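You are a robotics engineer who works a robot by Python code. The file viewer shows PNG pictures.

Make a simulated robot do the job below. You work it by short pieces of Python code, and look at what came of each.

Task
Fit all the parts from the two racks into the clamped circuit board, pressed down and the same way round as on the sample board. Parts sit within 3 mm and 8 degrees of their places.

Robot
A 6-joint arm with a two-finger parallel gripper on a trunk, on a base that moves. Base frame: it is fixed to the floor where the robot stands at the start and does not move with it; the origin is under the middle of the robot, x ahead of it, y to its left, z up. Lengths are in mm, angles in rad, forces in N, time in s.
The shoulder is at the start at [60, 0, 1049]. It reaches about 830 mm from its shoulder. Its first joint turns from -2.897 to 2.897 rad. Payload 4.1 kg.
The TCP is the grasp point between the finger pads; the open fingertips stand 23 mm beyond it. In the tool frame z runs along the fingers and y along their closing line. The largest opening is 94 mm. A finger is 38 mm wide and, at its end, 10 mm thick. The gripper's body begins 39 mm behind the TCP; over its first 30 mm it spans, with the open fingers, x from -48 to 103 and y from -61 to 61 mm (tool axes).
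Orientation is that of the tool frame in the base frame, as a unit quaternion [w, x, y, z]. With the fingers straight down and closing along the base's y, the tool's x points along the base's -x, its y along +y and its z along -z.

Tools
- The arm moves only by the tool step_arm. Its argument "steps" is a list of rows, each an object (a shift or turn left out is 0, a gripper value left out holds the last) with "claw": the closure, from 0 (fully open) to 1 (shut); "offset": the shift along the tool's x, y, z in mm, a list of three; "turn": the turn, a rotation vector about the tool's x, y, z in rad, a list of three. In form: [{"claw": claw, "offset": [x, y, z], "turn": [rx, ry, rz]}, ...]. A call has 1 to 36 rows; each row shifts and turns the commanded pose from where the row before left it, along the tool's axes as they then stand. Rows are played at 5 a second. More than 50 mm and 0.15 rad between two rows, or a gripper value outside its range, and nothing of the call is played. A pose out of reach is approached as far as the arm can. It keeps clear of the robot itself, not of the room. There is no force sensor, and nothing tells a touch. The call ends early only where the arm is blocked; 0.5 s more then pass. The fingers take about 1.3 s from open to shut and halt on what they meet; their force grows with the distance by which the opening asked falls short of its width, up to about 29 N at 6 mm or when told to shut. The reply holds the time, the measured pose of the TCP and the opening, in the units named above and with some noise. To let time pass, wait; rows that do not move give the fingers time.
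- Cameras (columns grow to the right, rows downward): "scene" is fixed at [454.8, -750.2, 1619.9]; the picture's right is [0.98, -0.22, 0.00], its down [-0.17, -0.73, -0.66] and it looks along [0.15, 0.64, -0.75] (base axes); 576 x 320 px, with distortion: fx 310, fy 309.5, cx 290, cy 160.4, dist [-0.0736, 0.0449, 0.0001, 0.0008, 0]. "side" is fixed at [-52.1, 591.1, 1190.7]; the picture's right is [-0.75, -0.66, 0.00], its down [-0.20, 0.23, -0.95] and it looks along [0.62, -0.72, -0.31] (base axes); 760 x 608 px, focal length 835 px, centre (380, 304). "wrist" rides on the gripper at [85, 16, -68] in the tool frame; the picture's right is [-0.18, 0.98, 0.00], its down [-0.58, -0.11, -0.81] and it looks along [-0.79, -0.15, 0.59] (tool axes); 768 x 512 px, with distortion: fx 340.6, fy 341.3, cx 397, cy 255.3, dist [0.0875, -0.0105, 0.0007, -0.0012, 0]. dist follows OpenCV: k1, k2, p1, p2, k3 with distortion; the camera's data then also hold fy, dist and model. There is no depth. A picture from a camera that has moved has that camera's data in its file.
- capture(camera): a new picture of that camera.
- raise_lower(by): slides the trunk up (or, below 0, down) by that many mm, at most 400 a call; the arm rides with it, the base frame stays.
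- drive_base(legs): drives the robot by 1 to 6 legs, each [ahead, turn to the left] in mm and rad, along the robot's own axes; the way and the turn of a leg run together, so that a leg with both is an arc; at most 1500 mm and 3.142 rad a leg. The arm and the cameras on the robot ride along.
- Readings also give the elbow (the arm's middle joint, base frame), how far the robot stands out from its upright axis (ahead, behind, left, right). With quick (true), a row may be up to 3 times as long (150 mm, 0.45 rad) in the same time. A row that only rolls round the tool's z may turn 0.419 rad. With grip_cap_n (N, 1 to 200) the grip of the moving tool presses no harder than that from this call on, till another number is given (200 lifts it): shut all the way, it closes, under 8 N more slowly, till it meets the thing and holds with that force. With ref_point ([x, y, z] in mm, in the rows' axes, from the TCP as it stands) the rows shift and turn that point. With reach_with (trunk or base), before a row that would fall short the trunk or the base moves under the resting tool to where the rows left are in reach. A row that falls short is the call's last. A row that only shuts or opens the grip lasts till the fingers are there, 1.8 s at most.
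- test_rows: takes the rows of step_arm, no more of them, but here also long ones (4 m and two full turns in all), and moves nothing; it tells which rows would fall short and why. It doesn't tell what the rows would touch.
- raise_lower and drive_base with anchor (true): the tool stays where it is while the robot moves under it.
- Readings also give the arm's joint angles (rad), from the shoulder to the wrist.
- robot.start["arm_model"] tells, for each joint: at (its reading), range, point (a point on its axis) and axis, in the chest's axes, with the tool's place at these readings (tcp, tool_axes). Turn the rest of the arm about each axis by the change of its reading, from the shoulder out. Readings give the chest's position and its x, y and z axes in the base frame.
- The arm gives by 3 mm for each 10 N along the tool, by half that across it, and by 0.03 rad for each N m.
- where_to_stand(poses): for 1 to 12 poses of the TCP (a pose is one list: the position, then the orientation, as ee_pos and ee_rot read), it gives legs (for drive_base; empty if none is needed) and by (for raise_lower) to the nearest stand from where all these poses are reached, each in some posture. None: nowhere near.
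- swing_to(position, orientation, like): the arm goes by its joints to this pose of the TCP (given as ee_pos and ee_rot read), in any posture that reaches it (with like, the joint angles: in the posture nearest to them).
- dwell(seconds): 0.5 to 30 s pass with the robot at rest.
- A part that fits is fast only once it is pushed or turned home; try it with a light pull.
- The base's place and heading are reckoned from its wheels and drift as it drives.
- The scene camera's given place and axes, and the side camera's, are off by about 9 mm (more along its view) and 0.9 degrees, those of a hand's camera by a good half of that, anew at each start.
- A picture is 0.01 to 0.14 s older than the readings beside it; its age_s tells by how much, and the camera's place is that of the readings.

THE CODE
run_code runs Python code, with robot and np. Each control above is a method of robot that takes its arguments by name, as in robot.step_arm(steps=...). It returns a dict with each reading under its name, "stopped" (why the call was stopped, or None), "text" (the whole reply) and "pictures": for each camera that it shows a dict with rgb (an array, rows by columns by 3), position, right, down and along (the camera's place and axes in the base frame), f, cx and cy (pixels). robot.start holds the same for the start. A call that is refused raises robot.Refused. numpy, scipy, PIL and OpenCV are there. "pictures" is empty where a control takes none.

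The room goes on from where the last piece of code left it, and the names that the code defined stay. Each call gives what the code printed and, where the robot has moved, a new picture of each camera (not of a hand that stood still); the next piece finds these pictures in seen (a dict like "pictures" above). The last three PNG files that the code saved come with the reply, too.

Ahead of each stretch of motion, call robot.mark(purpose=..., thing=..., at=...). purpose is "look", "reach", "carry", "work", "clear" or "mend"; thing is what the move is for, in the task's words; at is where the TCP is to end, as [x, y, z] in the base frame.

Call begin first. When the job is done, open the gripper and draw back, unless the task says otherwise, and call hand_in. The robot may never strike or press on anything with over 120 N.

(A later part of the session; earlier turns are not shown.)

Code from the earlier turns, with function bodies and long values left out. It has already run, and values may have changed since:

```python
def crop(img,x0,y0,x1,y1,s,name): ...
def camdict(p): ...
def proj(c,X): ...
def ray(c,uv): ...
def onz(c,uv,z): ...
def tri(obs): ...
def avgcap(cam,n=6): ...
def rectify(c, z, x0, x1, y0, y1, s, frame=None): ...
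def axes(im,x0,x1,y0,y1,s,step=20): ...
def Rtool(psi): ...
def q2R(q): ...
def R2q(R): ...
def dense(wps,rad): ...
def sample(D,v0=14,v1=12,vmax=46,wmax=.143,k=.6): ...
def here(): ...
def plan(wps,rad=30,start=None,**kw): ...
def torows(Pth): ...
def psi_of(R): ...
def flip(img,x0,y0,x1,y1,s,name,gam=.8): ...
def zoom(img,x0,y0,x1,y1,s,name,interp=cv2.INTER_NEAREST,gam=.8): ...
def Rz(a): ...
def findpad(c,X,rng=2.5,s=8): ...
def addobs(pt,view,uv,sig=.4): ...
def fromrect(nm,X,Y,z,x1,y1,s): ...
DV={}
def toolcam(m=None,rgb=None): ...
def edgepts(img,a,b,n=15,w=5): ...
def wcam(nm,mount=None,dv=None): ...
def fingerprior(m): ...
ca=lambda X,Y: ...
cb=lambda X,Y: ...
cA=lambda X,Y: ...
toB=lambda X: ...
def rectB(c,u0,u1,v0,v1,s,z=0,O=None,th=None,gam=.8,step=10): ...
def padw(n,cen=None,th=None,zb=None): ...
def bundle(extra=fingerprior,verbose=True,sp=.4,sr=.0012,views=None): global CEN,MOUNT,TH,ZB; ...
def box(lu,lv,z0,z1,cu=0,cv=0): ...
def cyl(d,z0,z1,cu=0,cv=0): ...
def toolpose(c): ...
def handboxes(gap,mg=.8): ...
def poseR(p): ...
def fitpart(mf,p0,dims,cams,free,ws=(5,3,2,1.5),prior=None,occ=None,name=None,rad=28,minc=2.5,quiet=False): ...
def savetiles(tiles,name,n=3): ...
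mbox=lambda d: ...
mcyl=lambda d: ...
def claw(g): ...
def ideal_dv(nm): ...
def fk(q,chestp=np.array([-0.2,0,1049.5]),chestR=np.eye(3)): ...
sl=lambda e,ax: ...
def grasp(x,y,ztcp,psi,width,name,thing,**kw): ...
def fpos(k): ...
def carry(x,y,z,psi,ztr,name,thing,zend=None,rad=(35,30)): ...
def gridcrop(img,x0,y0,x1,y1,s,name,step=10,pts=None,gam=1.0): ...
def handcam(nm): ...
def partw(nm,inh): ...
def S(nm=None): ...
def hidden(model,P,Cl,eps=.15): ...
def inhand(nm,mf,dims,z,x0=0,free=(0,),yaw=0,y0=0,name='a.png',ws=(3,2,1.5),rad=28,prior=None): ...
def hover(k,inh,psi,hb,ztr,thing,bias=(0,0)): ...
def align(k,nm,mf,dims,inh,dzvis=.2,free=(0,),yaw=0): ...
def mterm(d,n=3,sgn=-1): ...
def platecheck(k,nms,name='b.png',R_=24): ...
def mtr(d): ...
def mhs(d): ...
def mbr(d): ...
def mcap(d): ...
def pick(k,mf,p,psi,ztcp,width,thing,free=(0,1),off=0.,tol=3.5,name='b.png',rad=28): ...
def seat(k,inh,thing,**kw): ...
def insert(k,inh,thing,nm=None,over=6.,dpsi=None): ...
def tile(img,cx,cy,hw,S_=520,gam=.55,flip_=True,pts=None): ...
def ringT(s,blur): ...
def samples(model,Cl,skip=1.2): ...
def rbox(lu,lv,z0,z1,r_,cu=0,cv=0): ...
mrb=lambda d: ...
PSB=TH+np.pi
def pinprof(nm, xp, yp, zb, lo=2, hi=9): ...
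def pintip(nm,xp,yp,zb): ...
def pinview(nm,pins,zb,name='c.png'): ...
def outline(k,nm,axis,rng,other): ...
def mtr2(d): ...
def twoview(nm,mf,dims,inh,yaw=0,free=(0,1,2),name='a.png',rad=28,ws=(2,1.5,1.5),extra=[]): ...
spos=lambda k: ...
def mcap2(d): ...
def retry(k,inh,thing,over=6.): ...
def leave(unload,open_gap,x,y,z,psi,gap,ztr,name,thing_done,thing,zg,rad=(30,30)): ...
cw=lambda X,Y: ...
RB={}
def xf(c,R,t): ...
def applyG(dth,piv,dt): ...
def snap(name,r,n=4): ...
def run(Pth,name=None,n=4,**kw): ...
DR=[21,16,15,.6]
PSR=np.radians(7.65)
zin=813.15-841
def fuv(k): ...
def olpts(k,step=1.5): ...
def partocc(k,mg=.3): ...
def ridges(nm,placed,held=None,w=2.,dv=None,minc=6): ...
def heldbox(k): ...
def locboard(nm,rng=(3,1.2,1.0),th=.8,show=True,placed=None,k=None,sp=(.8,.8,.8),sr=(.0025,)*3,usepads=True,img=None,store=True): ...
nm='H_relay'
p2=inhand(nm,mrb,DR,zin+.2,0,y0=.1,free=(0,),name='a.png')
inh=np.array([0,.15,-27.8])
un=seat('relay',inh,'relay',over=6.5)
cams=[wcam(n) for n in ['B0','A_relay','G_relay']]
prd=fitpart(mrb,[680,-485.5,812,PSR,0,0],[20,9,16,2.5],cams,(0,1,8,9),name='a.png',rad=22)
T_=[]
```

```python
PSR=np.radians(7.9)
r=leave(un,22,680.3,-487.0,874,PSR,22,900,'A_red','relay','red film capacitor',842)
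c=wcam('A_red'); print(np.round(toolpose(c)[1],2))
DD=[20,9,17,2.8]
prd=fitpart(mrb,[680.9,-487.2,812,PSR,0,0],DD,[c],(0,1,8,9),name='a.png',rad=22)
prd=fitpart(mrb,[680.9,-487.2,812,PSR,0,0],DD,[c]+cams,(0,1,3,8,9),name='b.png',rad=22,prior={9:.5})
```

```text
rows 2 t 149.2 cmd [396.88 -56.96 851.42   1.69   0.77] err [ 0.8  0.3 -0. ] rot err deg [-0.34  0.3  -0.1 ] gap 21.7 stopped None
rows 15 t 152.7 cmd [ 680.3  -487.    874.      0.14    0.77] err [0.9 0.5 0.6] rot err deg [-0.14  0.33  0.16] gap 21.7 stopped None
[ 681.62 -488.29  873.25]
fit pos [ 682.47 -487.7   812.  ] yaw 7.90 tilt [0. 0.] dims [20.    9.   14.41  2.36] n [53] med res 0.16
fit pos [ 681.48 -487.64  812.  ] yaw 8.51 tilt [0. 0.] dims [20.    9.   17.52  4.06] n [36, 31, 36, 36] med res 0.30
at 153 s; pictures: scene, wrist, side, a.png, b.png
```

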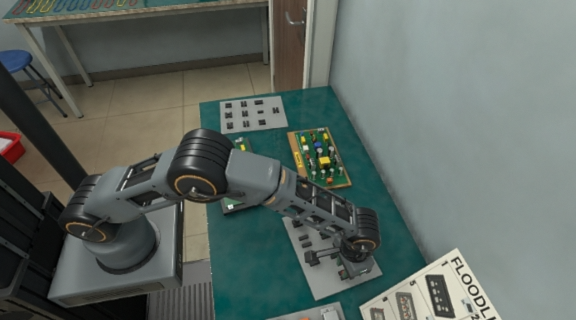

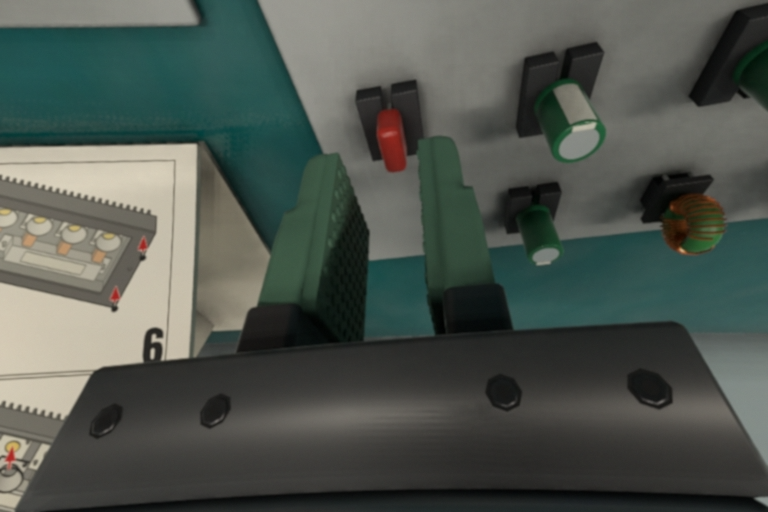

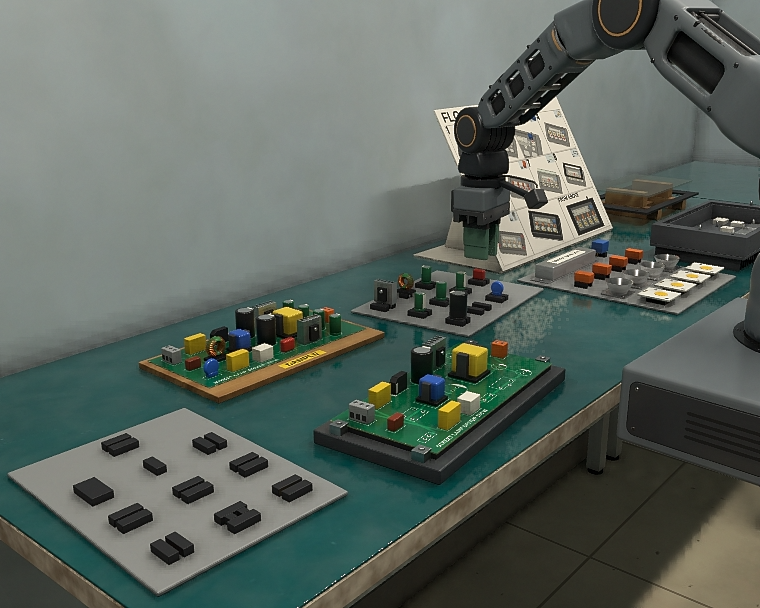

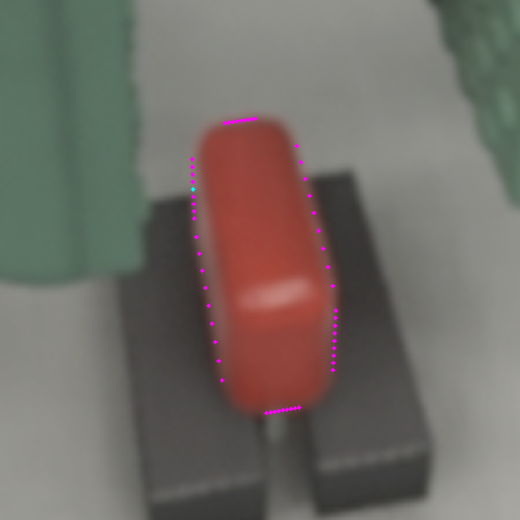

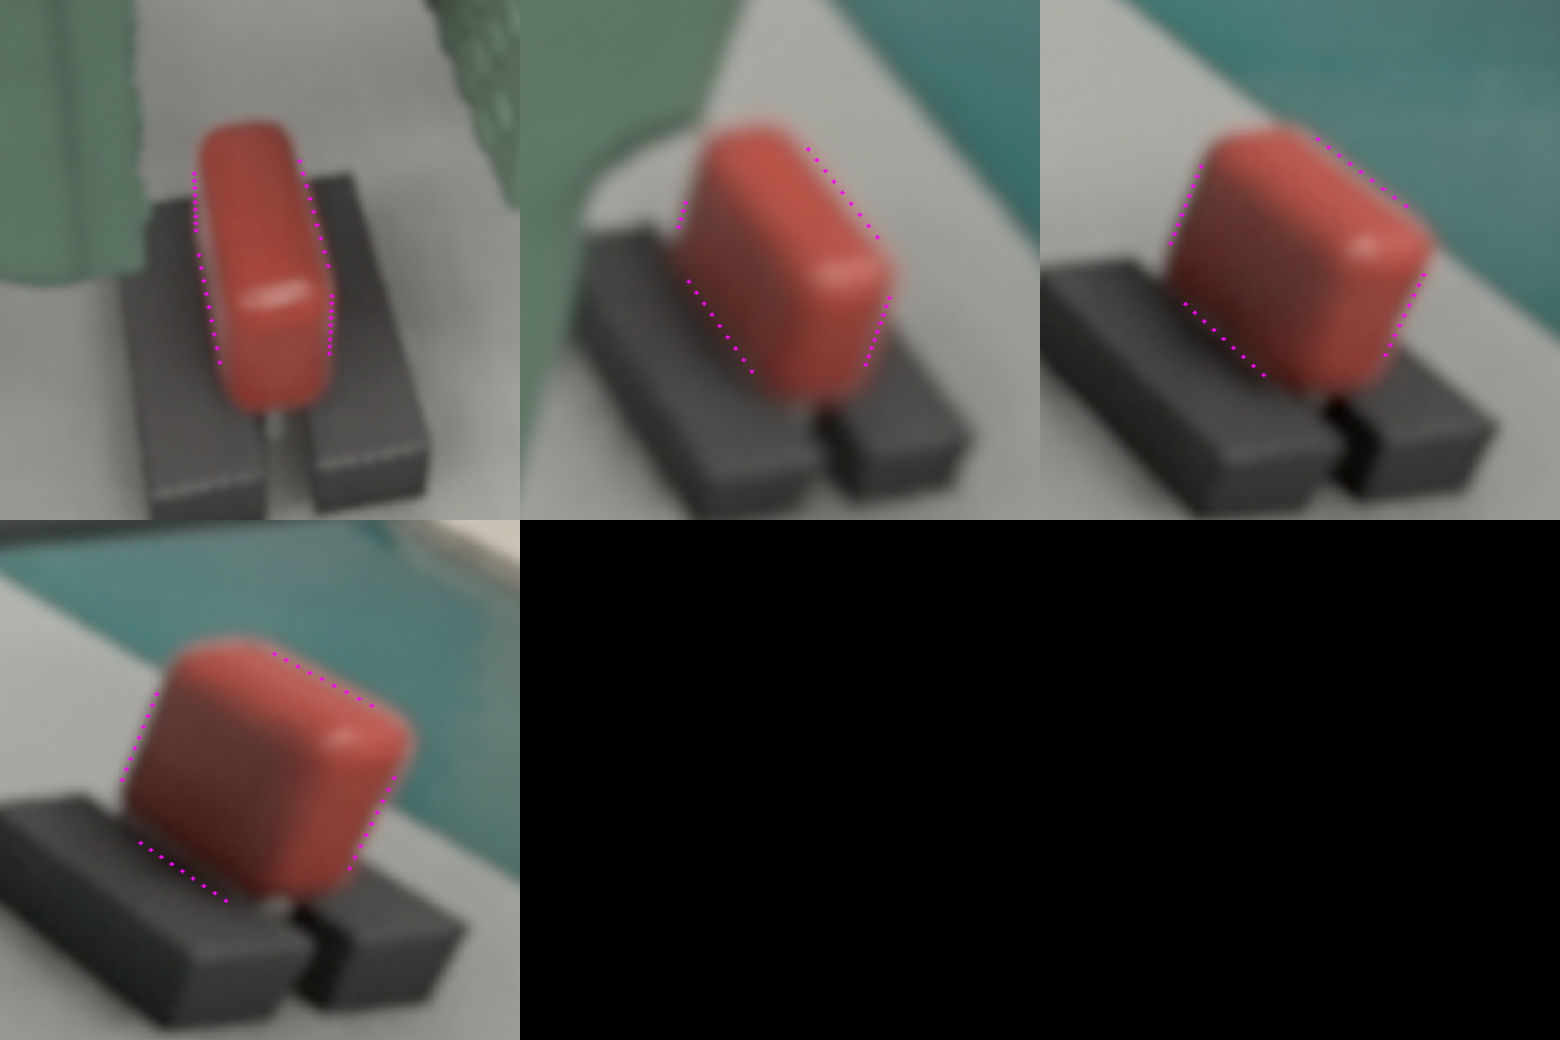

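```python
cB=wcam('B0'); X,e=tri([(cB,np.array([325,396])/2),(c,np.array([200,143]))]); print(np.round(X,1),e)
# left edge of the leaning face: intersect the two viewing planes
n1=np.cross(ray(cB,np.array([325,396])/2),ray(cB,np.array([316,700])/2)); n2=np.cross(ray(c,np.array([200,143.])),ray(c,np.array([194,340.])))
d=np.cross(n1,n2); d/=d[2]; print(np.round(d,2)); print([np.round(X+d*(z-X[2])) for z in(880,920,1000)])
```

```text
[ 687.9 -567.7  809.9] [array([-0., -0.]), array([0.1, 0.1])]
[ 0.7  -0.05  1.  ]
[array([ 737., -571.,  880.]), array([ 765., -573.,  920.]), array([ 821., -578., 1000.])]
at 153 s; pictures: none, as the robot has not moved
```

```python
DD=[20,9,15.5,2.5]
p=np.r_[681.5,-487.6,812.9,PSR,0,0,DD]
q=pick('red',mrb,p,PSR,841.5,9,'red film capacitor',rad=22)
zin=813.25-841.5
pi_=inhand('G_red',mrb,DD,zin+1,0,y0=.15,free=(0,8),rad=22)
pinview('G_red',[(pi_[0]-7.5,.15)],zin); print(pintip('G_red',pi_[0]-7.5,.15,zin))
```

```text
fit pos [ 681.8  -487.67  813.05] yaw 7.90 tilt [0. 0.] dims [20.   9.  15.5  2.5] n [49] med res 0.24
part - TCP [0.18 0.62]
rows 5 t 154.4 cmd [ 680.48 -486.38  841.5     0.14    1.  ] err [ 0.6  0.6 -0.9] rot err deg [-0.14  0.34  0.17] gap 8.0 stopped None
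fit pos [  0.97   0.15 -27.25] yaw 0.00 tilt [0. 0.] dims [20.   9.  15.5  2.5] n [9] med res 0.24
(np.float64(7.69999999999999), np.float32(1.0596838))
at 154 s; pictures: scene, wrist, side, b.png, a.png, c.png
```

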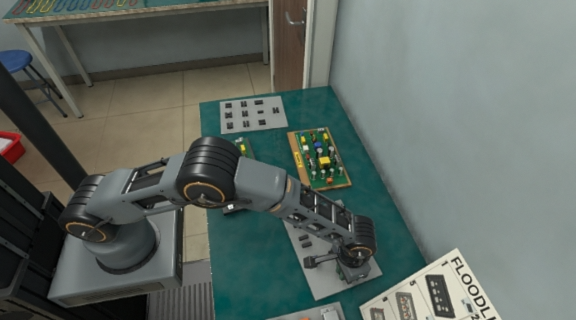

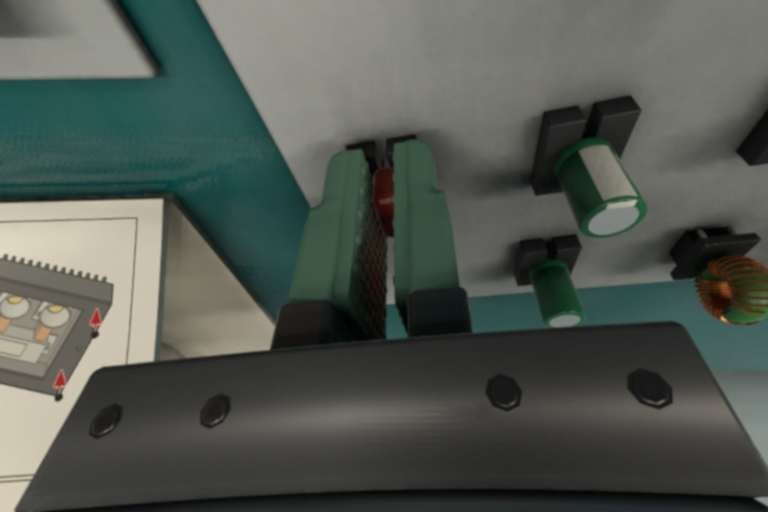

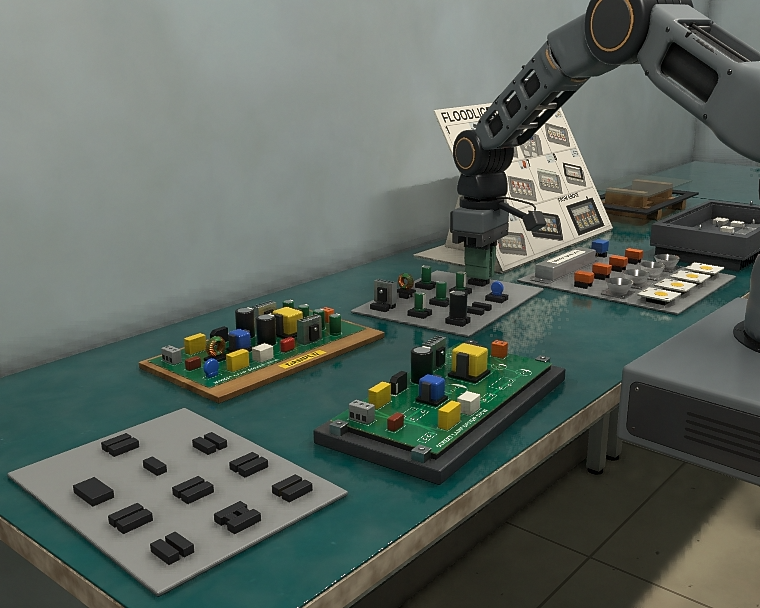

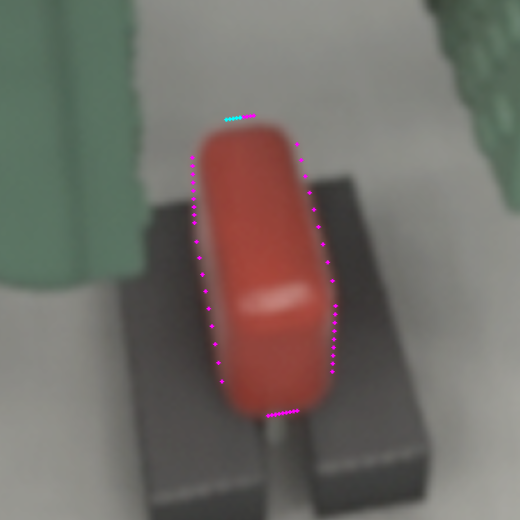

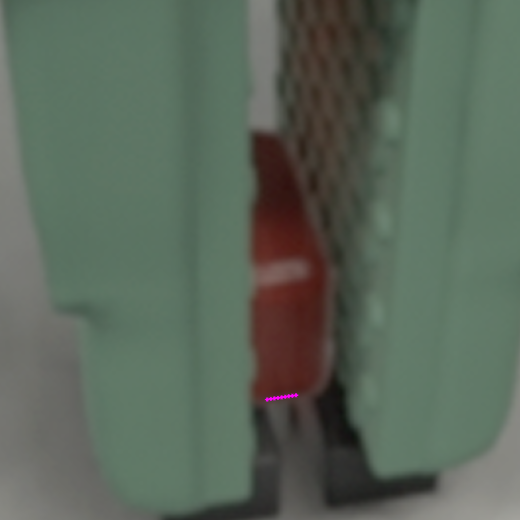

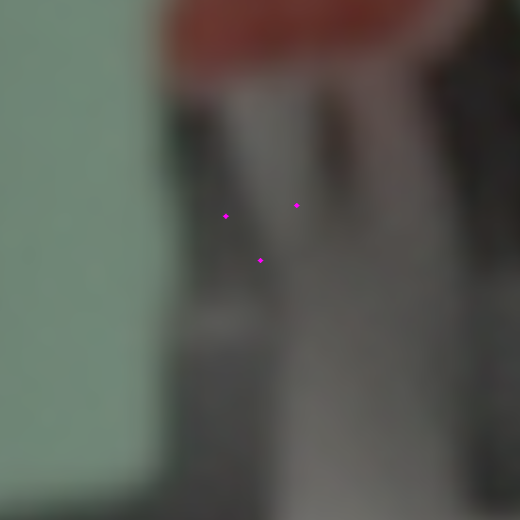

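```python
k='red'; inh=np.array([.9,.15,zin])
r=hover(k,inh,PSB,12,902,'red film capacitor',bias=(.65,.35))
nm='H_red'
p1=inhand(nm,mrb,DD,zin+1,.9,y0=.15,free=(0,8),rad=22)
p3=twoview(nm,mrb,DD,[.9,.15,zin+1],name='b.png',rad=22)
pinview(nm,[(p1[0]-7.5,.15)],zin); print(pintip(nm,p1[0]-7.5,.15,zin))
```

```text
rows 15 t 157.8 cmd [399.38 -96.91 863.05   1.69   1.  ] err [-0.6 -0.9 -0.8] rot err deg [-0.32 -0.02 -0.17] gap 7.9 stopped None
H_red pads 3 / 3 rms 0.15 lines 83 mad 0.11 TCP-cmd [ 0.48  0.5  -1.07] sd [0.07 0.09 0.15] rot [-0.32  0.11 -0.28] | read-cmd [-0.6 -0.9 -0.8]
part vs footprint [-0.22 -0.01 10.92]
fit pos [  0.9    0.15 -27.25] yaw 0.00 tilt [0. 0.] dims [20.   9.  15.5  2.5] n [9] med res 0.11
fit pos [  1.07   0.88 -27.5 ] yaw 0.00 tilt [0. 0.] dims [20.   9.  15.5  2.5] n [6, 14] med res 0.10
(np.float64(7.69999999999999), np.float32(3.053432))
at 158 s; pictures: scene, wrist, side, a.png, b.png, c.png
```

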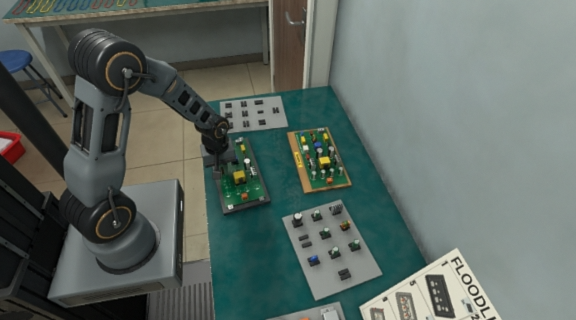

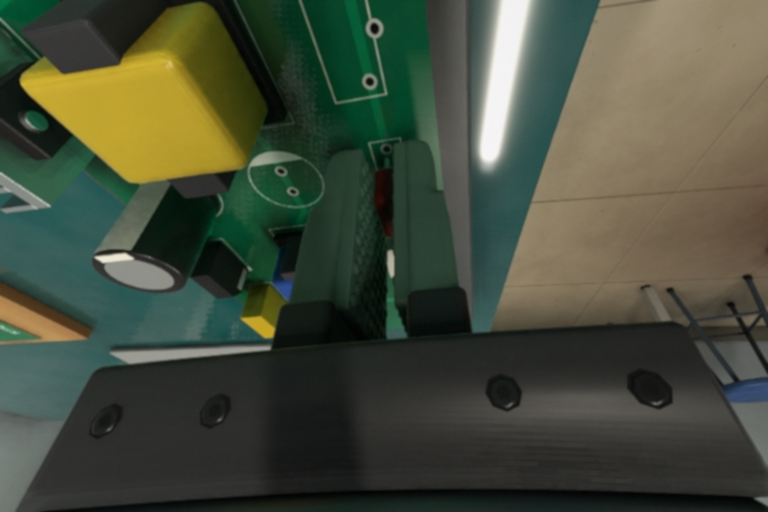

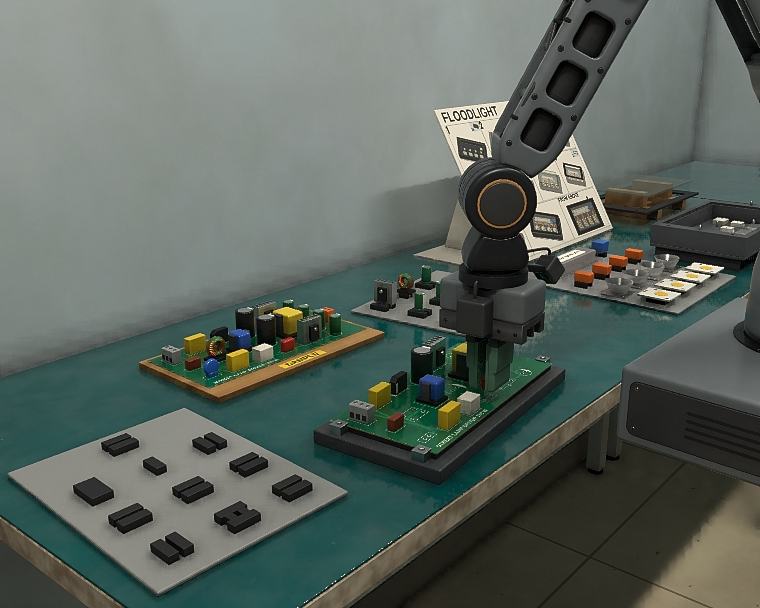

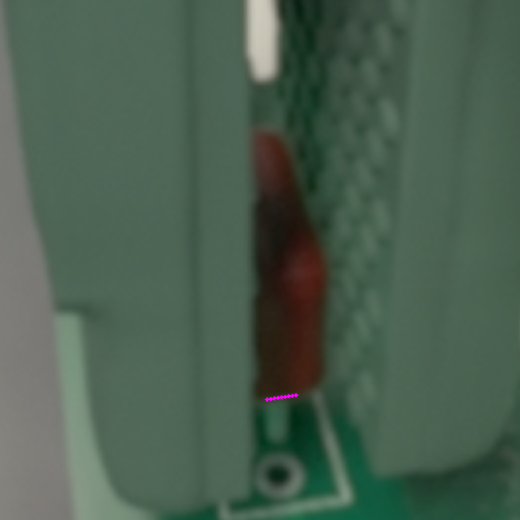

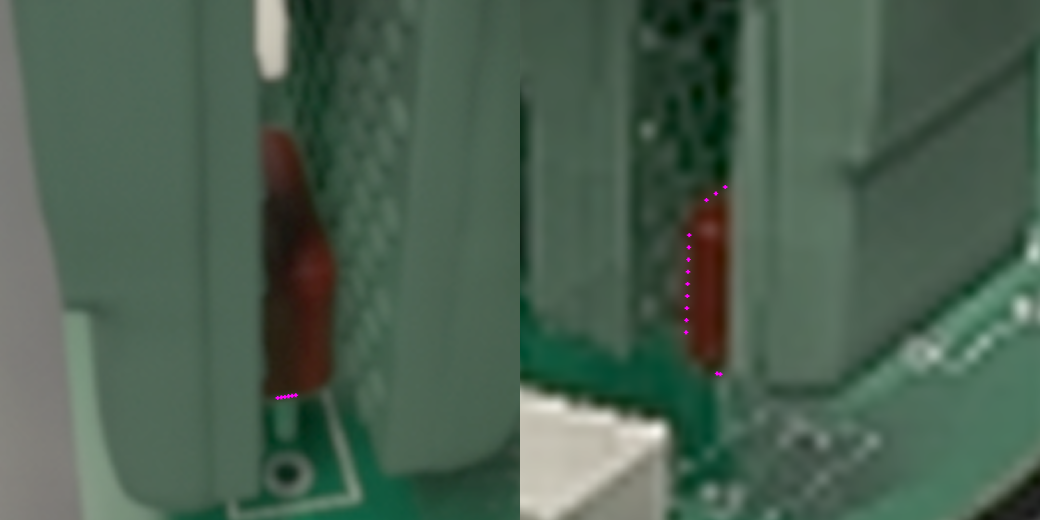

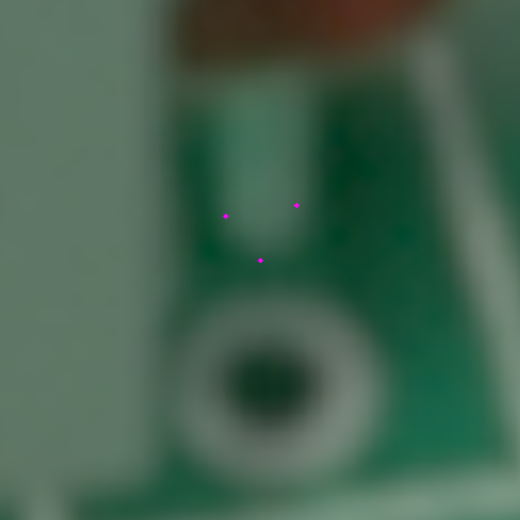

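```python
zz,mid,g=pinprof(nm,.9-7.5,.15,zin,5,7.1); print('tip',zz[g.argmax()])
inh=np.array([.9,.15,zin])
un=seat('red',inh,'red film capacitor',over=6.5); print(un)
```

```text
tip 6.099999999999996
rows 4 t 158.9 cmd [399.6  -96.9  853.63   1.69   1.  ] err [0.4 0.3 2.6] rot err deg [-0.32 -0.02  0.04] gap 7.9 stopped None
D_red pads 2 / 2 rms 0.20 lines 85 mad 0.02 TCP-cmd [0.44 0.69 1.69] sd [0.06 0.1  0.15] rot [-0.32  0.11 -0.14] | read-cmd [0.4 0.3 2.6]
 pins in? [-0.04  0.19  4.27]
rows 3 t 159.7 cmd [399.6  -96.9  845.63   1.69   1.  ] err [-0.1  0.3  6.6] rot err deg [-0.32 -0.02  0.04] gap 7.9 stopped None
P_red pads 2 / 2 rms 0.19 lines 84 mad 0.04 TCP-cmd [0.47 0.46 5.27] sd [0.05 0.09 0.14] rot [-0.32  0.06 -0.19] | read-cmd [-0.1  0.3  6.6]
 pressed [ 0.01 -0.04 -0.16]
6.339804010388775
at 160 s; pictures: scene, wrist, side, p.png
```

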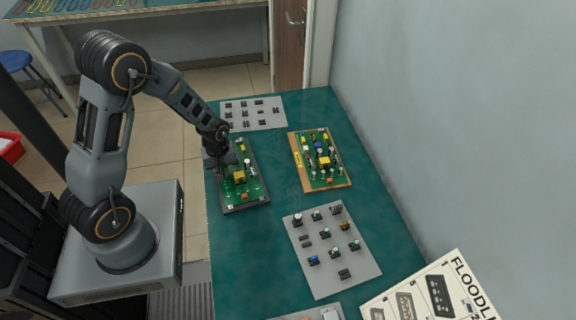

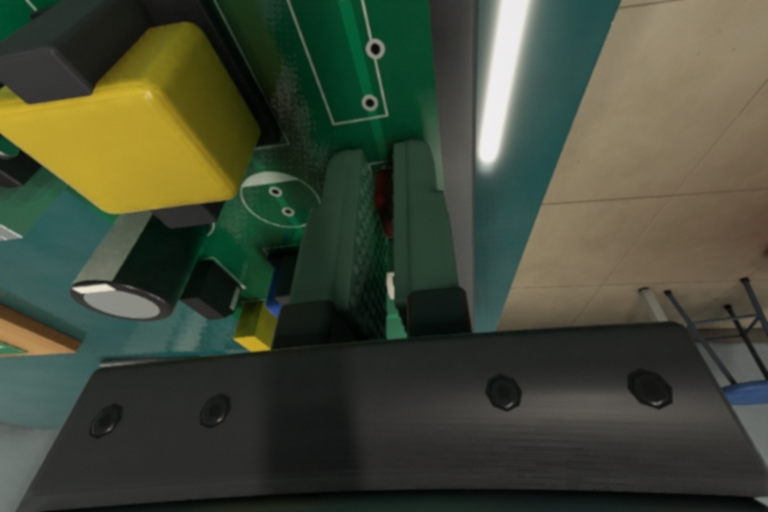

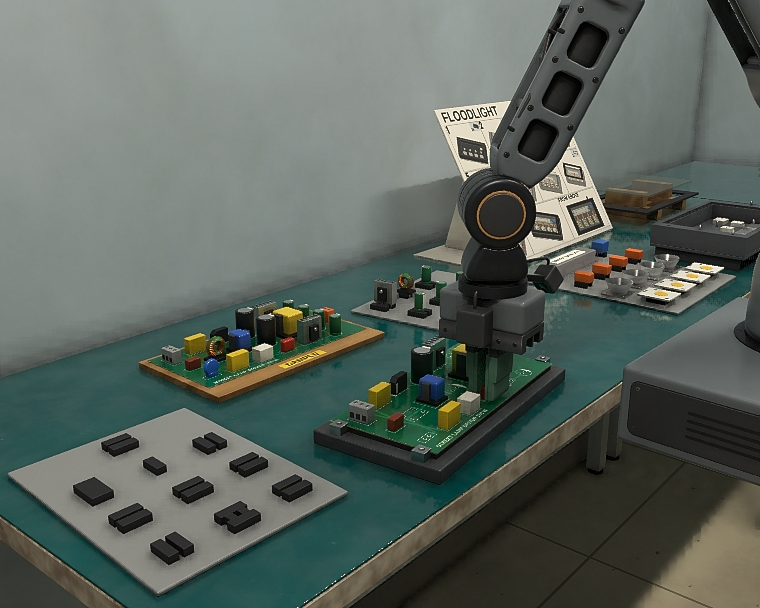

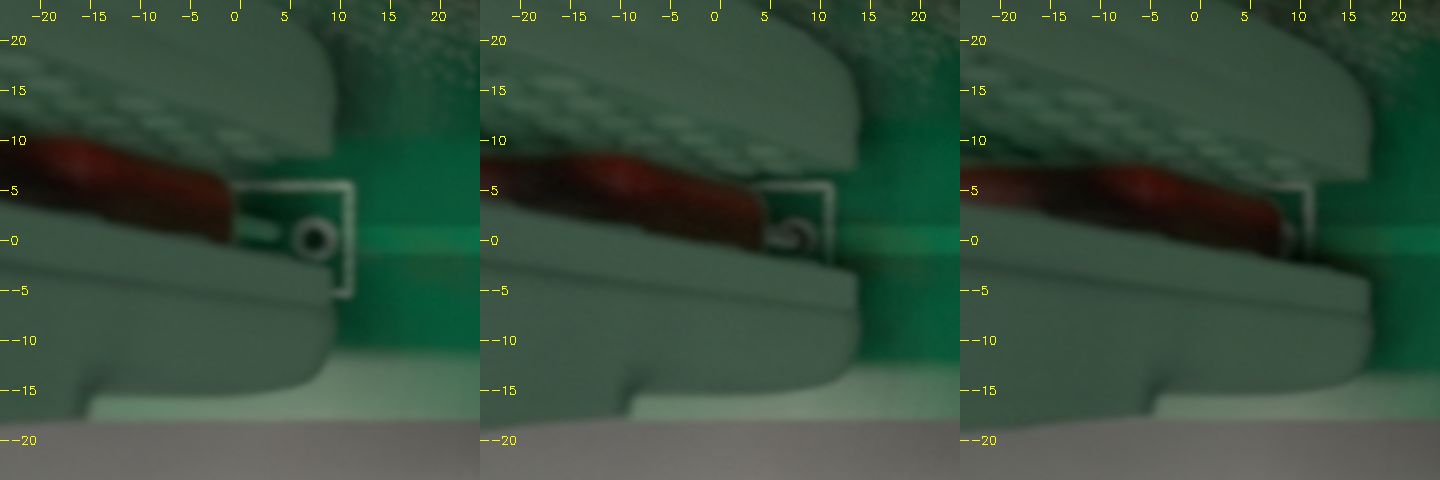

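```python
_=inhand('P_red',mrb,DD,zin+1,.9,y0=.15,free=(2,),rad=22,name=None)
cams=[wcam(n) for n in ['B0','A_relay','G_relay']]
T_=[]
for c in cams+[dict(S(),rgb=avgcap('side',8)[0]['rgb'])]:
    u=proj(c,RB['var']-[0,0,10]); T_.append(tile(c['rgb'],*u,22*c['fx']/((RB['var']-c['C'])@c['R'][2]),flip_='gap' in c,gam=.7))
savetiles(T_,'b.png',n=2)
```

```text
fit pos [  0.9    0.15 -27.32] yaw 0.00 tilt [0. 0.] dims [20.   9.  15.5  2.5] n [9] med res 0.12
at 160 s; pictures: b.png
```

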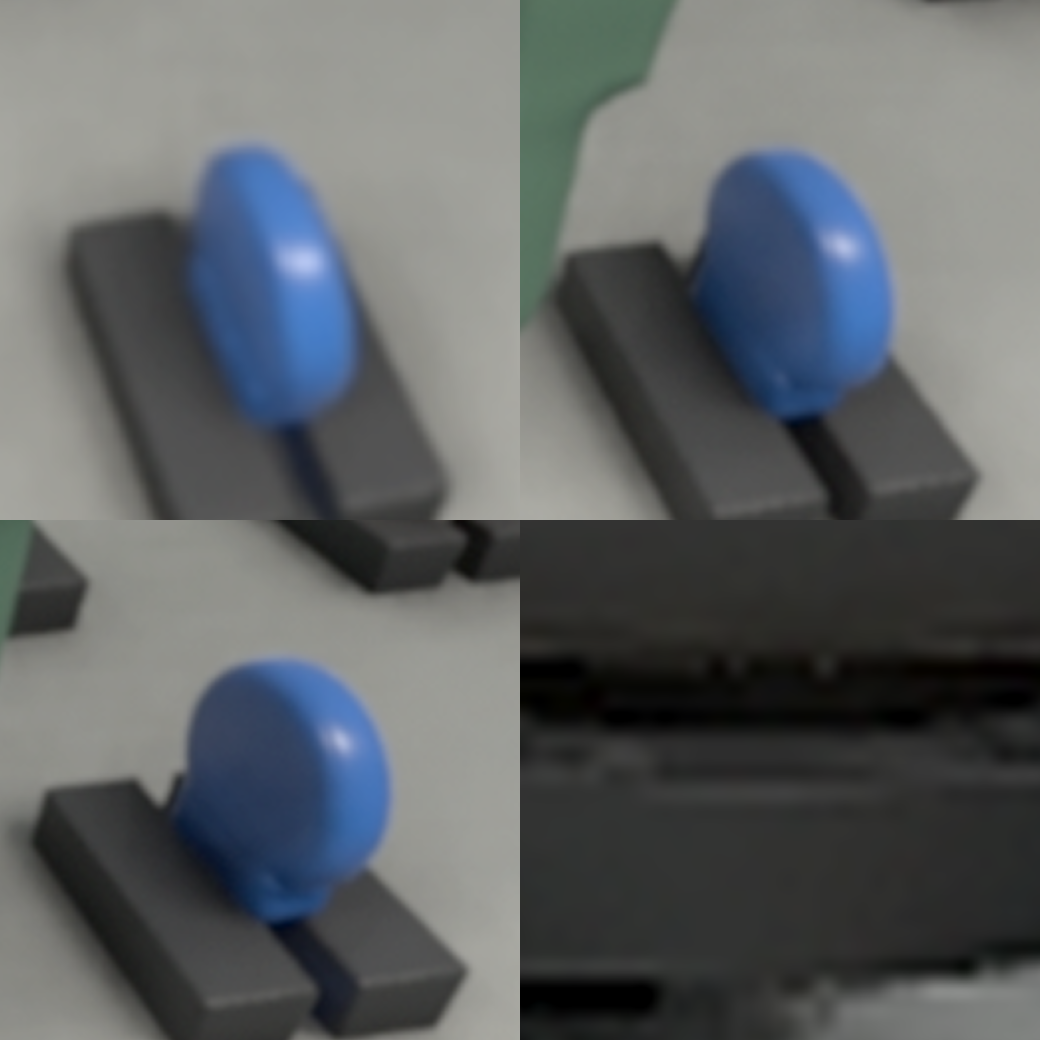

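```python
samples1=samples
def samples(model,Cl,skip=1.2):
    rest=[m for m in model if m[0]!='d']; P=[];D=[]
    if any(m[0] in'bclr' for m in rest):
        a,b_=samples1(rest,Cl,skip); P.append(a); D.append(b_)
    for m in model:
        if m[0]!='d': continue
        _,R_,t,r_,zc,zmin=m; cen=np.array([0,0,zc]); a=np.linspace(0,2*np.pi,60,endpoint=False)+.02; p=np.tile(cen,(60,1))
        v0=(cen-Cl)/np.linalg.norm(cen-Cl); e1=np.cross(v0,[0,0,1.]); e1/=np.linalg.norm(e1); e2=np.cross(v0,e1)
        for it in range(4):
            v=p-Cl; v/=np.linalg.norm(v,axis=1)[:,None]; n=np.cos(a)[:,None]*e1+np.sin(a)[:,None]*e2; n-=(n*v).sum(1)[:,None]*v; n/=np.linalg.norm(n,axis=1)[:,None]
            h=n*[1,0,1]; h/=np.linalg.norm(h,axis=1)[:,None]+1e-9
            p=cen+(R_-r_)*h+(t/2-r_)*np.tanh(n[:,1:2]*30)*[0,1,0]+r_*n
        P.append(p); D.append(np.cross(n,v)*np.where(p[:,2]>zmin,1,1e-3)[:,None])
    return np.concatenate(P),np.concatenate(D)
def mvar(d): # dia, thick, edge radius, centre height, foot length, foot width, foot height
    return [('d',d[0]/2,d[1],d[2],d[3],5.)]+rbox(d[4],d[5],0,d[6],.8)+[('o',)+box(d[0]*.72,d[1]*.85,d[3]-d[0]*.34,d[3]+d[0]*.34)[1:],('o',)+box(d[0]*.93,d[1]*.6,d[3]-d[0]*.17,d[3]+d[0]*.17)[1:]]
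pv=fitpart(mvar,[613.3,-434.7,812.2,PSR,0,0],[20,7,2.8,12,14,5.6,4],cams,(0,1,6,7,8,9,10,11),name='a.png',rad=20)
pv=fitpart(mvar,pv[:6],pv[6:],cams+[S('G_red')],(0,1,2,6,7,8,9,10,11),name='a.png',rad=20)
```

```text
fit pos [ 611.99 -435.08  812.2 ] yaw 7.90 tilt [0. 0.] dims [19.67  6.33  2.31 11.23 13.78  6.57  4.  ] n [81, 82, 57] med res 0.29
fit pos [ 610.43 -434.15  813.84] yaw 7.90 tilt [0. 0.] dims [19.74  6.26  2.68 11.92 12.78  6.17  4.  ] n [75, 78, 69, 70] med res 0.35
at 160 s; pictures: a.png
```

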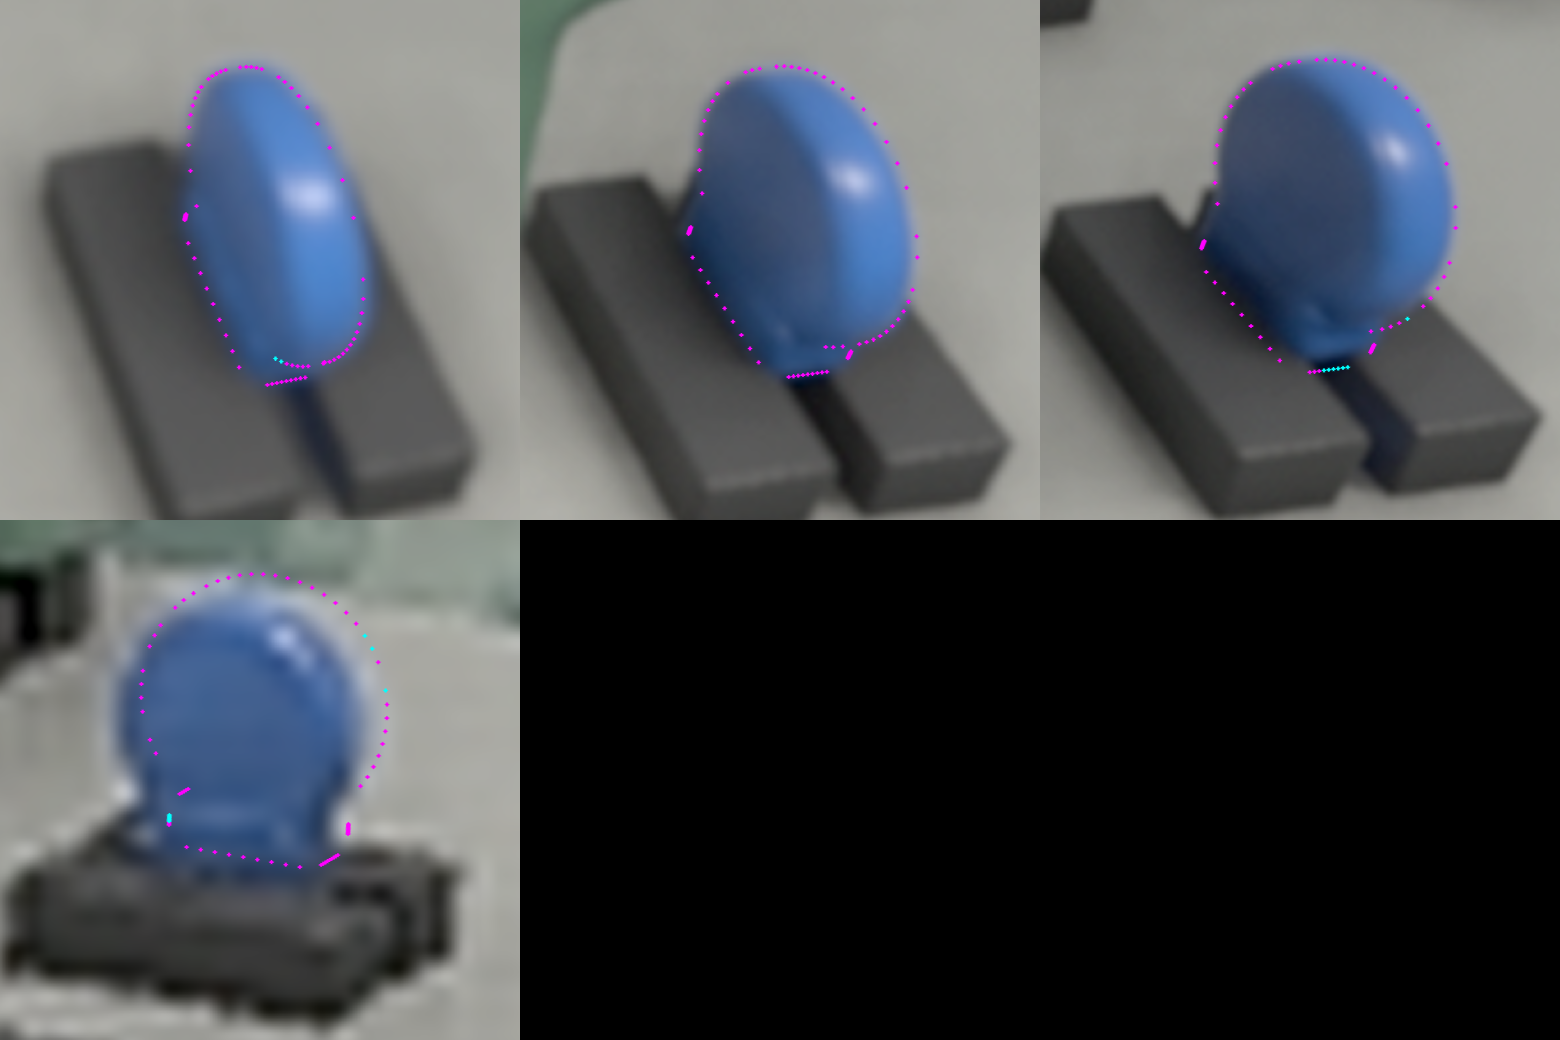

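```python
r=leave(un,20,611.8,-435.0,877,PSR,20,900,'A_var','red film capacitor','varistor',842.5)
c=wcam('A_var'); print(np.round(toolpose(c)[1],2))
DVR=[20,7,2.6,11.6,13,6.2,4]
pv=fitpart(mvar,[612.5,-435,812.2,PSR,0,0],DVR,[c],(0,1,6,7,8,9),name='a.png',rad=20,prior={6:.3,7:.3,8:.5,9:.5})
```

```text
rows 2 t 160.6 cmd [399.6  -96.9  851.97   1.69   0.79] err [ 0.5 -0.1 -0.7] rot err deg [-0.5   0.13 -0.04] gap 19.9 stopped None
rows 14 t 163.8 cmd [ 611.8  -435.    877.      0.14    0.79] err [ 2.2  0.8 -1.5] rot err deg [-0.02  0.23  0.04] gap 19.9 stopped None
[ 613.   -437.25  874.42]
fit pos [ 610.92 -436.03  812.2 ] yaw 7.90 tilt [0. 0.] dims [19.52  7.04  2.6  11.17 13.    6.2   4.  ] n [81] med res 0.27
at 164 s; pictures: scene, wrist, side, a.png
```

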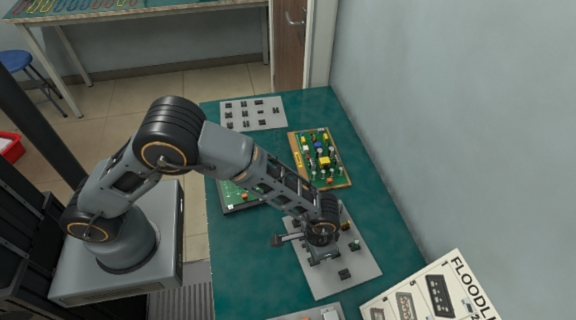

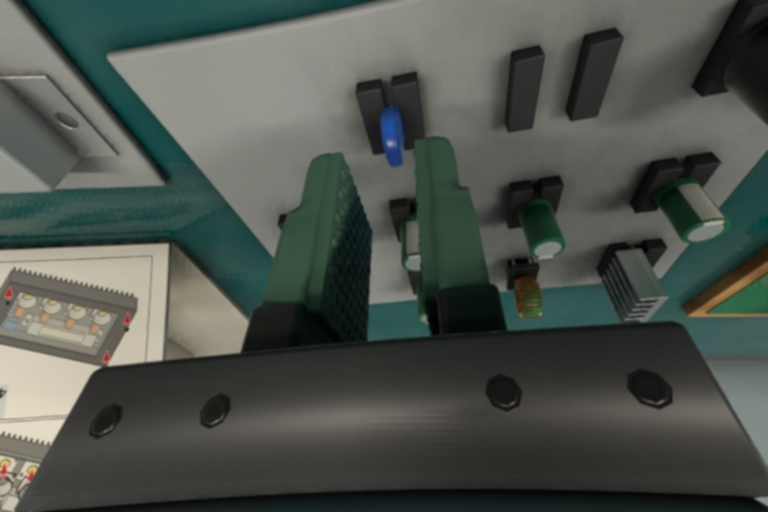

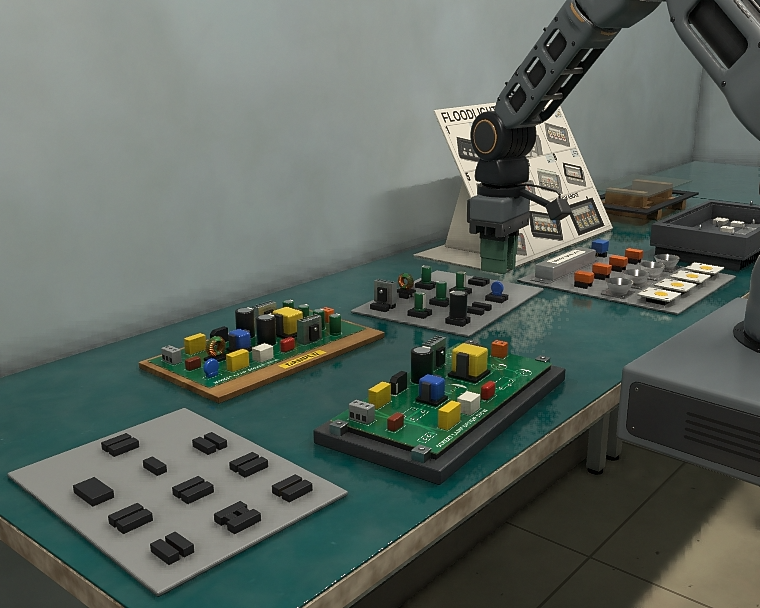

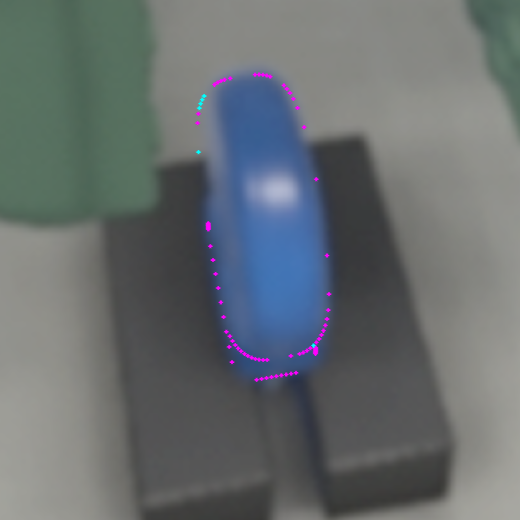

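```python
DVR=[19.8,6.8,2.6,11.3,13.5,6.8,4]
p=np.r_[612.0,-434.5,812.3,PSR,0,0,DVR]
q=pick('var',mvar,p,PSR,842.5,7,'varistor',rad=20)
zin=813.25-842.5
pi_=inhand('G_var',mvar,DVR,zin,0,y0=.15,free=(0,),rad=20)
pinview('G_var',[(pi_[0]-3.75,.15)],zin)
```

```text
fit pos [ 612.01 -436.29  810.62] yaw 7.90 tilt [0. 0.] dims [19.8  6.8  2.6 11.3 13.5  6.8  4. ] n [81] med res 0.14
part - TCP [-0.99  0.97]
rows 5 t 165.6 cmd [ 610.81 -434.03  842.5     0.14    1.  ] err [1.2 0.8 0.4] rot err deg [-0.12  0.11  0.16] gap 4.7 stopped None
fit pos [ -0.12   0.15 -29.25] yaw 0.00 tilt [0. 0.] dims [19.8  6.8  2.6 11.3 13.5  6.8  4. ] n [7] med res 0.19
at 166 s; pictures: scene, wrist, side, b.png, a.png, c.png
```

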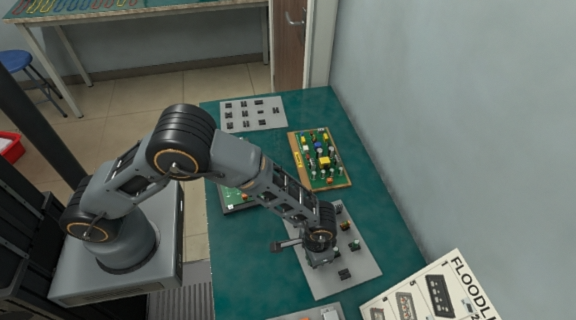

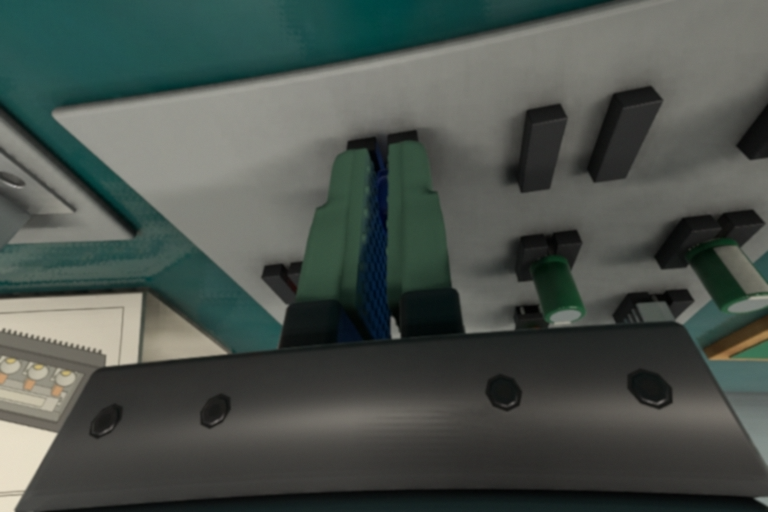

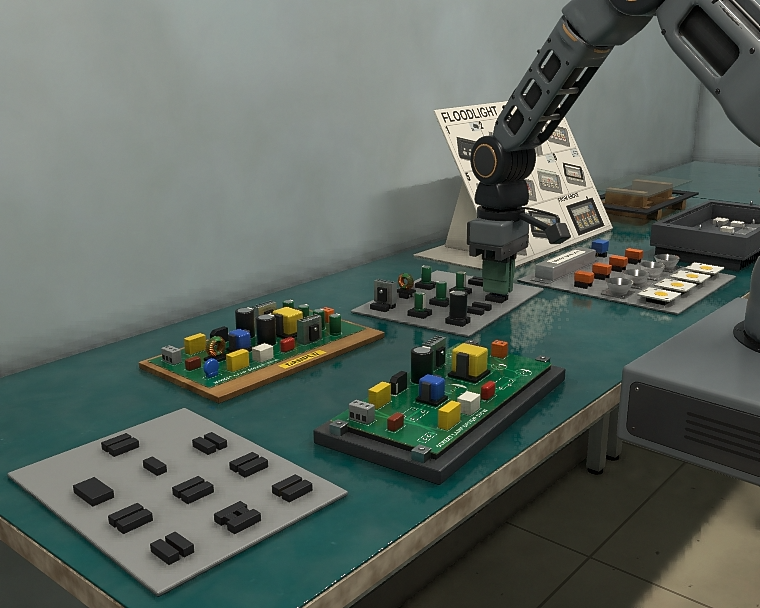

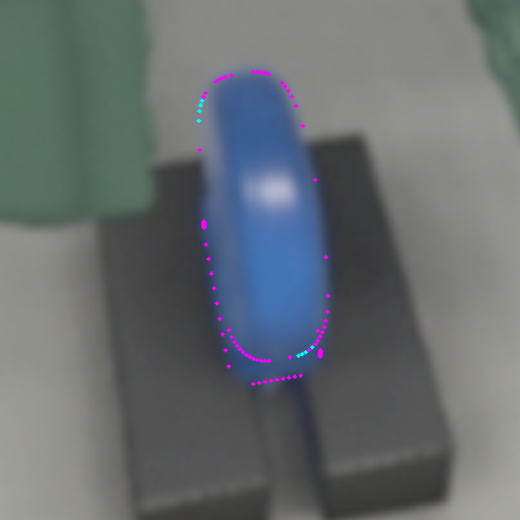

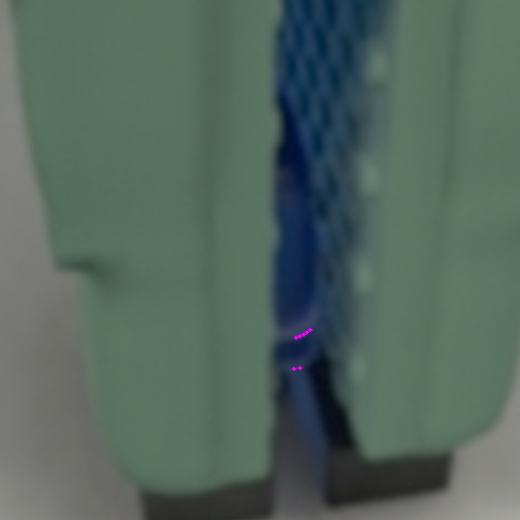

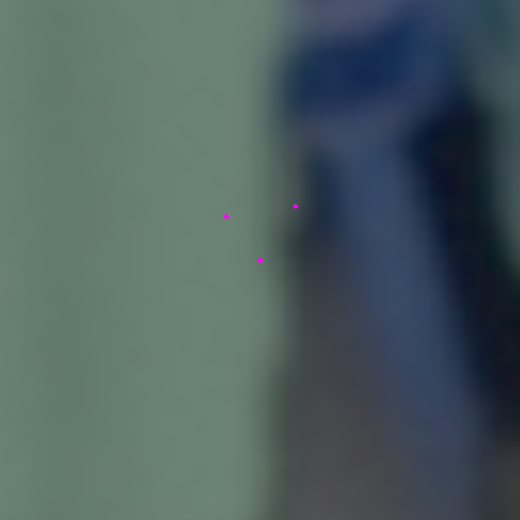

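```python
k='var'; inh=np.array([-.1,.15,zin]); nm='H_var'
r=hover(k,inh,PSB,11,902,'varistor',bias=(.6,.4))
locboard(nm,img='p.png')
p1=inhand(nm,mvar,DVR,zin,-.1,y0=.15,free=(0,),rad=20)
p3=twoview(nm,mvar,DVR,[-.1,.15,zin],name='b.png',rad=20,free=(0,2))
```

```text
rows 15 t 169.0 cmd [391.89  18.03 863.05   1.69   1.  ] err [-0.1 -0.9 -1. ] rot err deg [-0.02  0.32 -0.01] gap 4.7 stopped None
H_var pads 4 / 4 rms 0.20 lines 138 mad 0.10 TCP-cmd [ 0.58  0.46 -0.78] sd [0.04 0.07 0.11] rot [ 0.14  0.52 -0.24] | read-cmd [-0.1 -0.9 -1. ]
part vs footprint [-0.29  0.13 10.22]
H_var pads 4 / 4 rms 0.20 lines 138 mad 0.10 TCP-cmd [ 0.57  0.47 -0.79] sd [0.04 0.07 0.11] rot [ 0.14  0.52 -0.24] | read-cmd [-0.1 -0.9 -1. ]
fit pos [ -0.2    0.15 -29.25] yaw 0.00 tilt [0. 0.] dims [19.8  6.8  2.6 11.3 13.5  6.8  4. ] n [7] med res 0.31
fit pos [  2.23   0.15 -32.48] yaw 0.00 tilt [0. 0.] dims [19.8  6.8  2.6 11.3 13.5  6.8  4. ] n [12, 0] med res 0.14
at 169 s; pictures: scene, wrist, side, p.png, a.png, b.png
```

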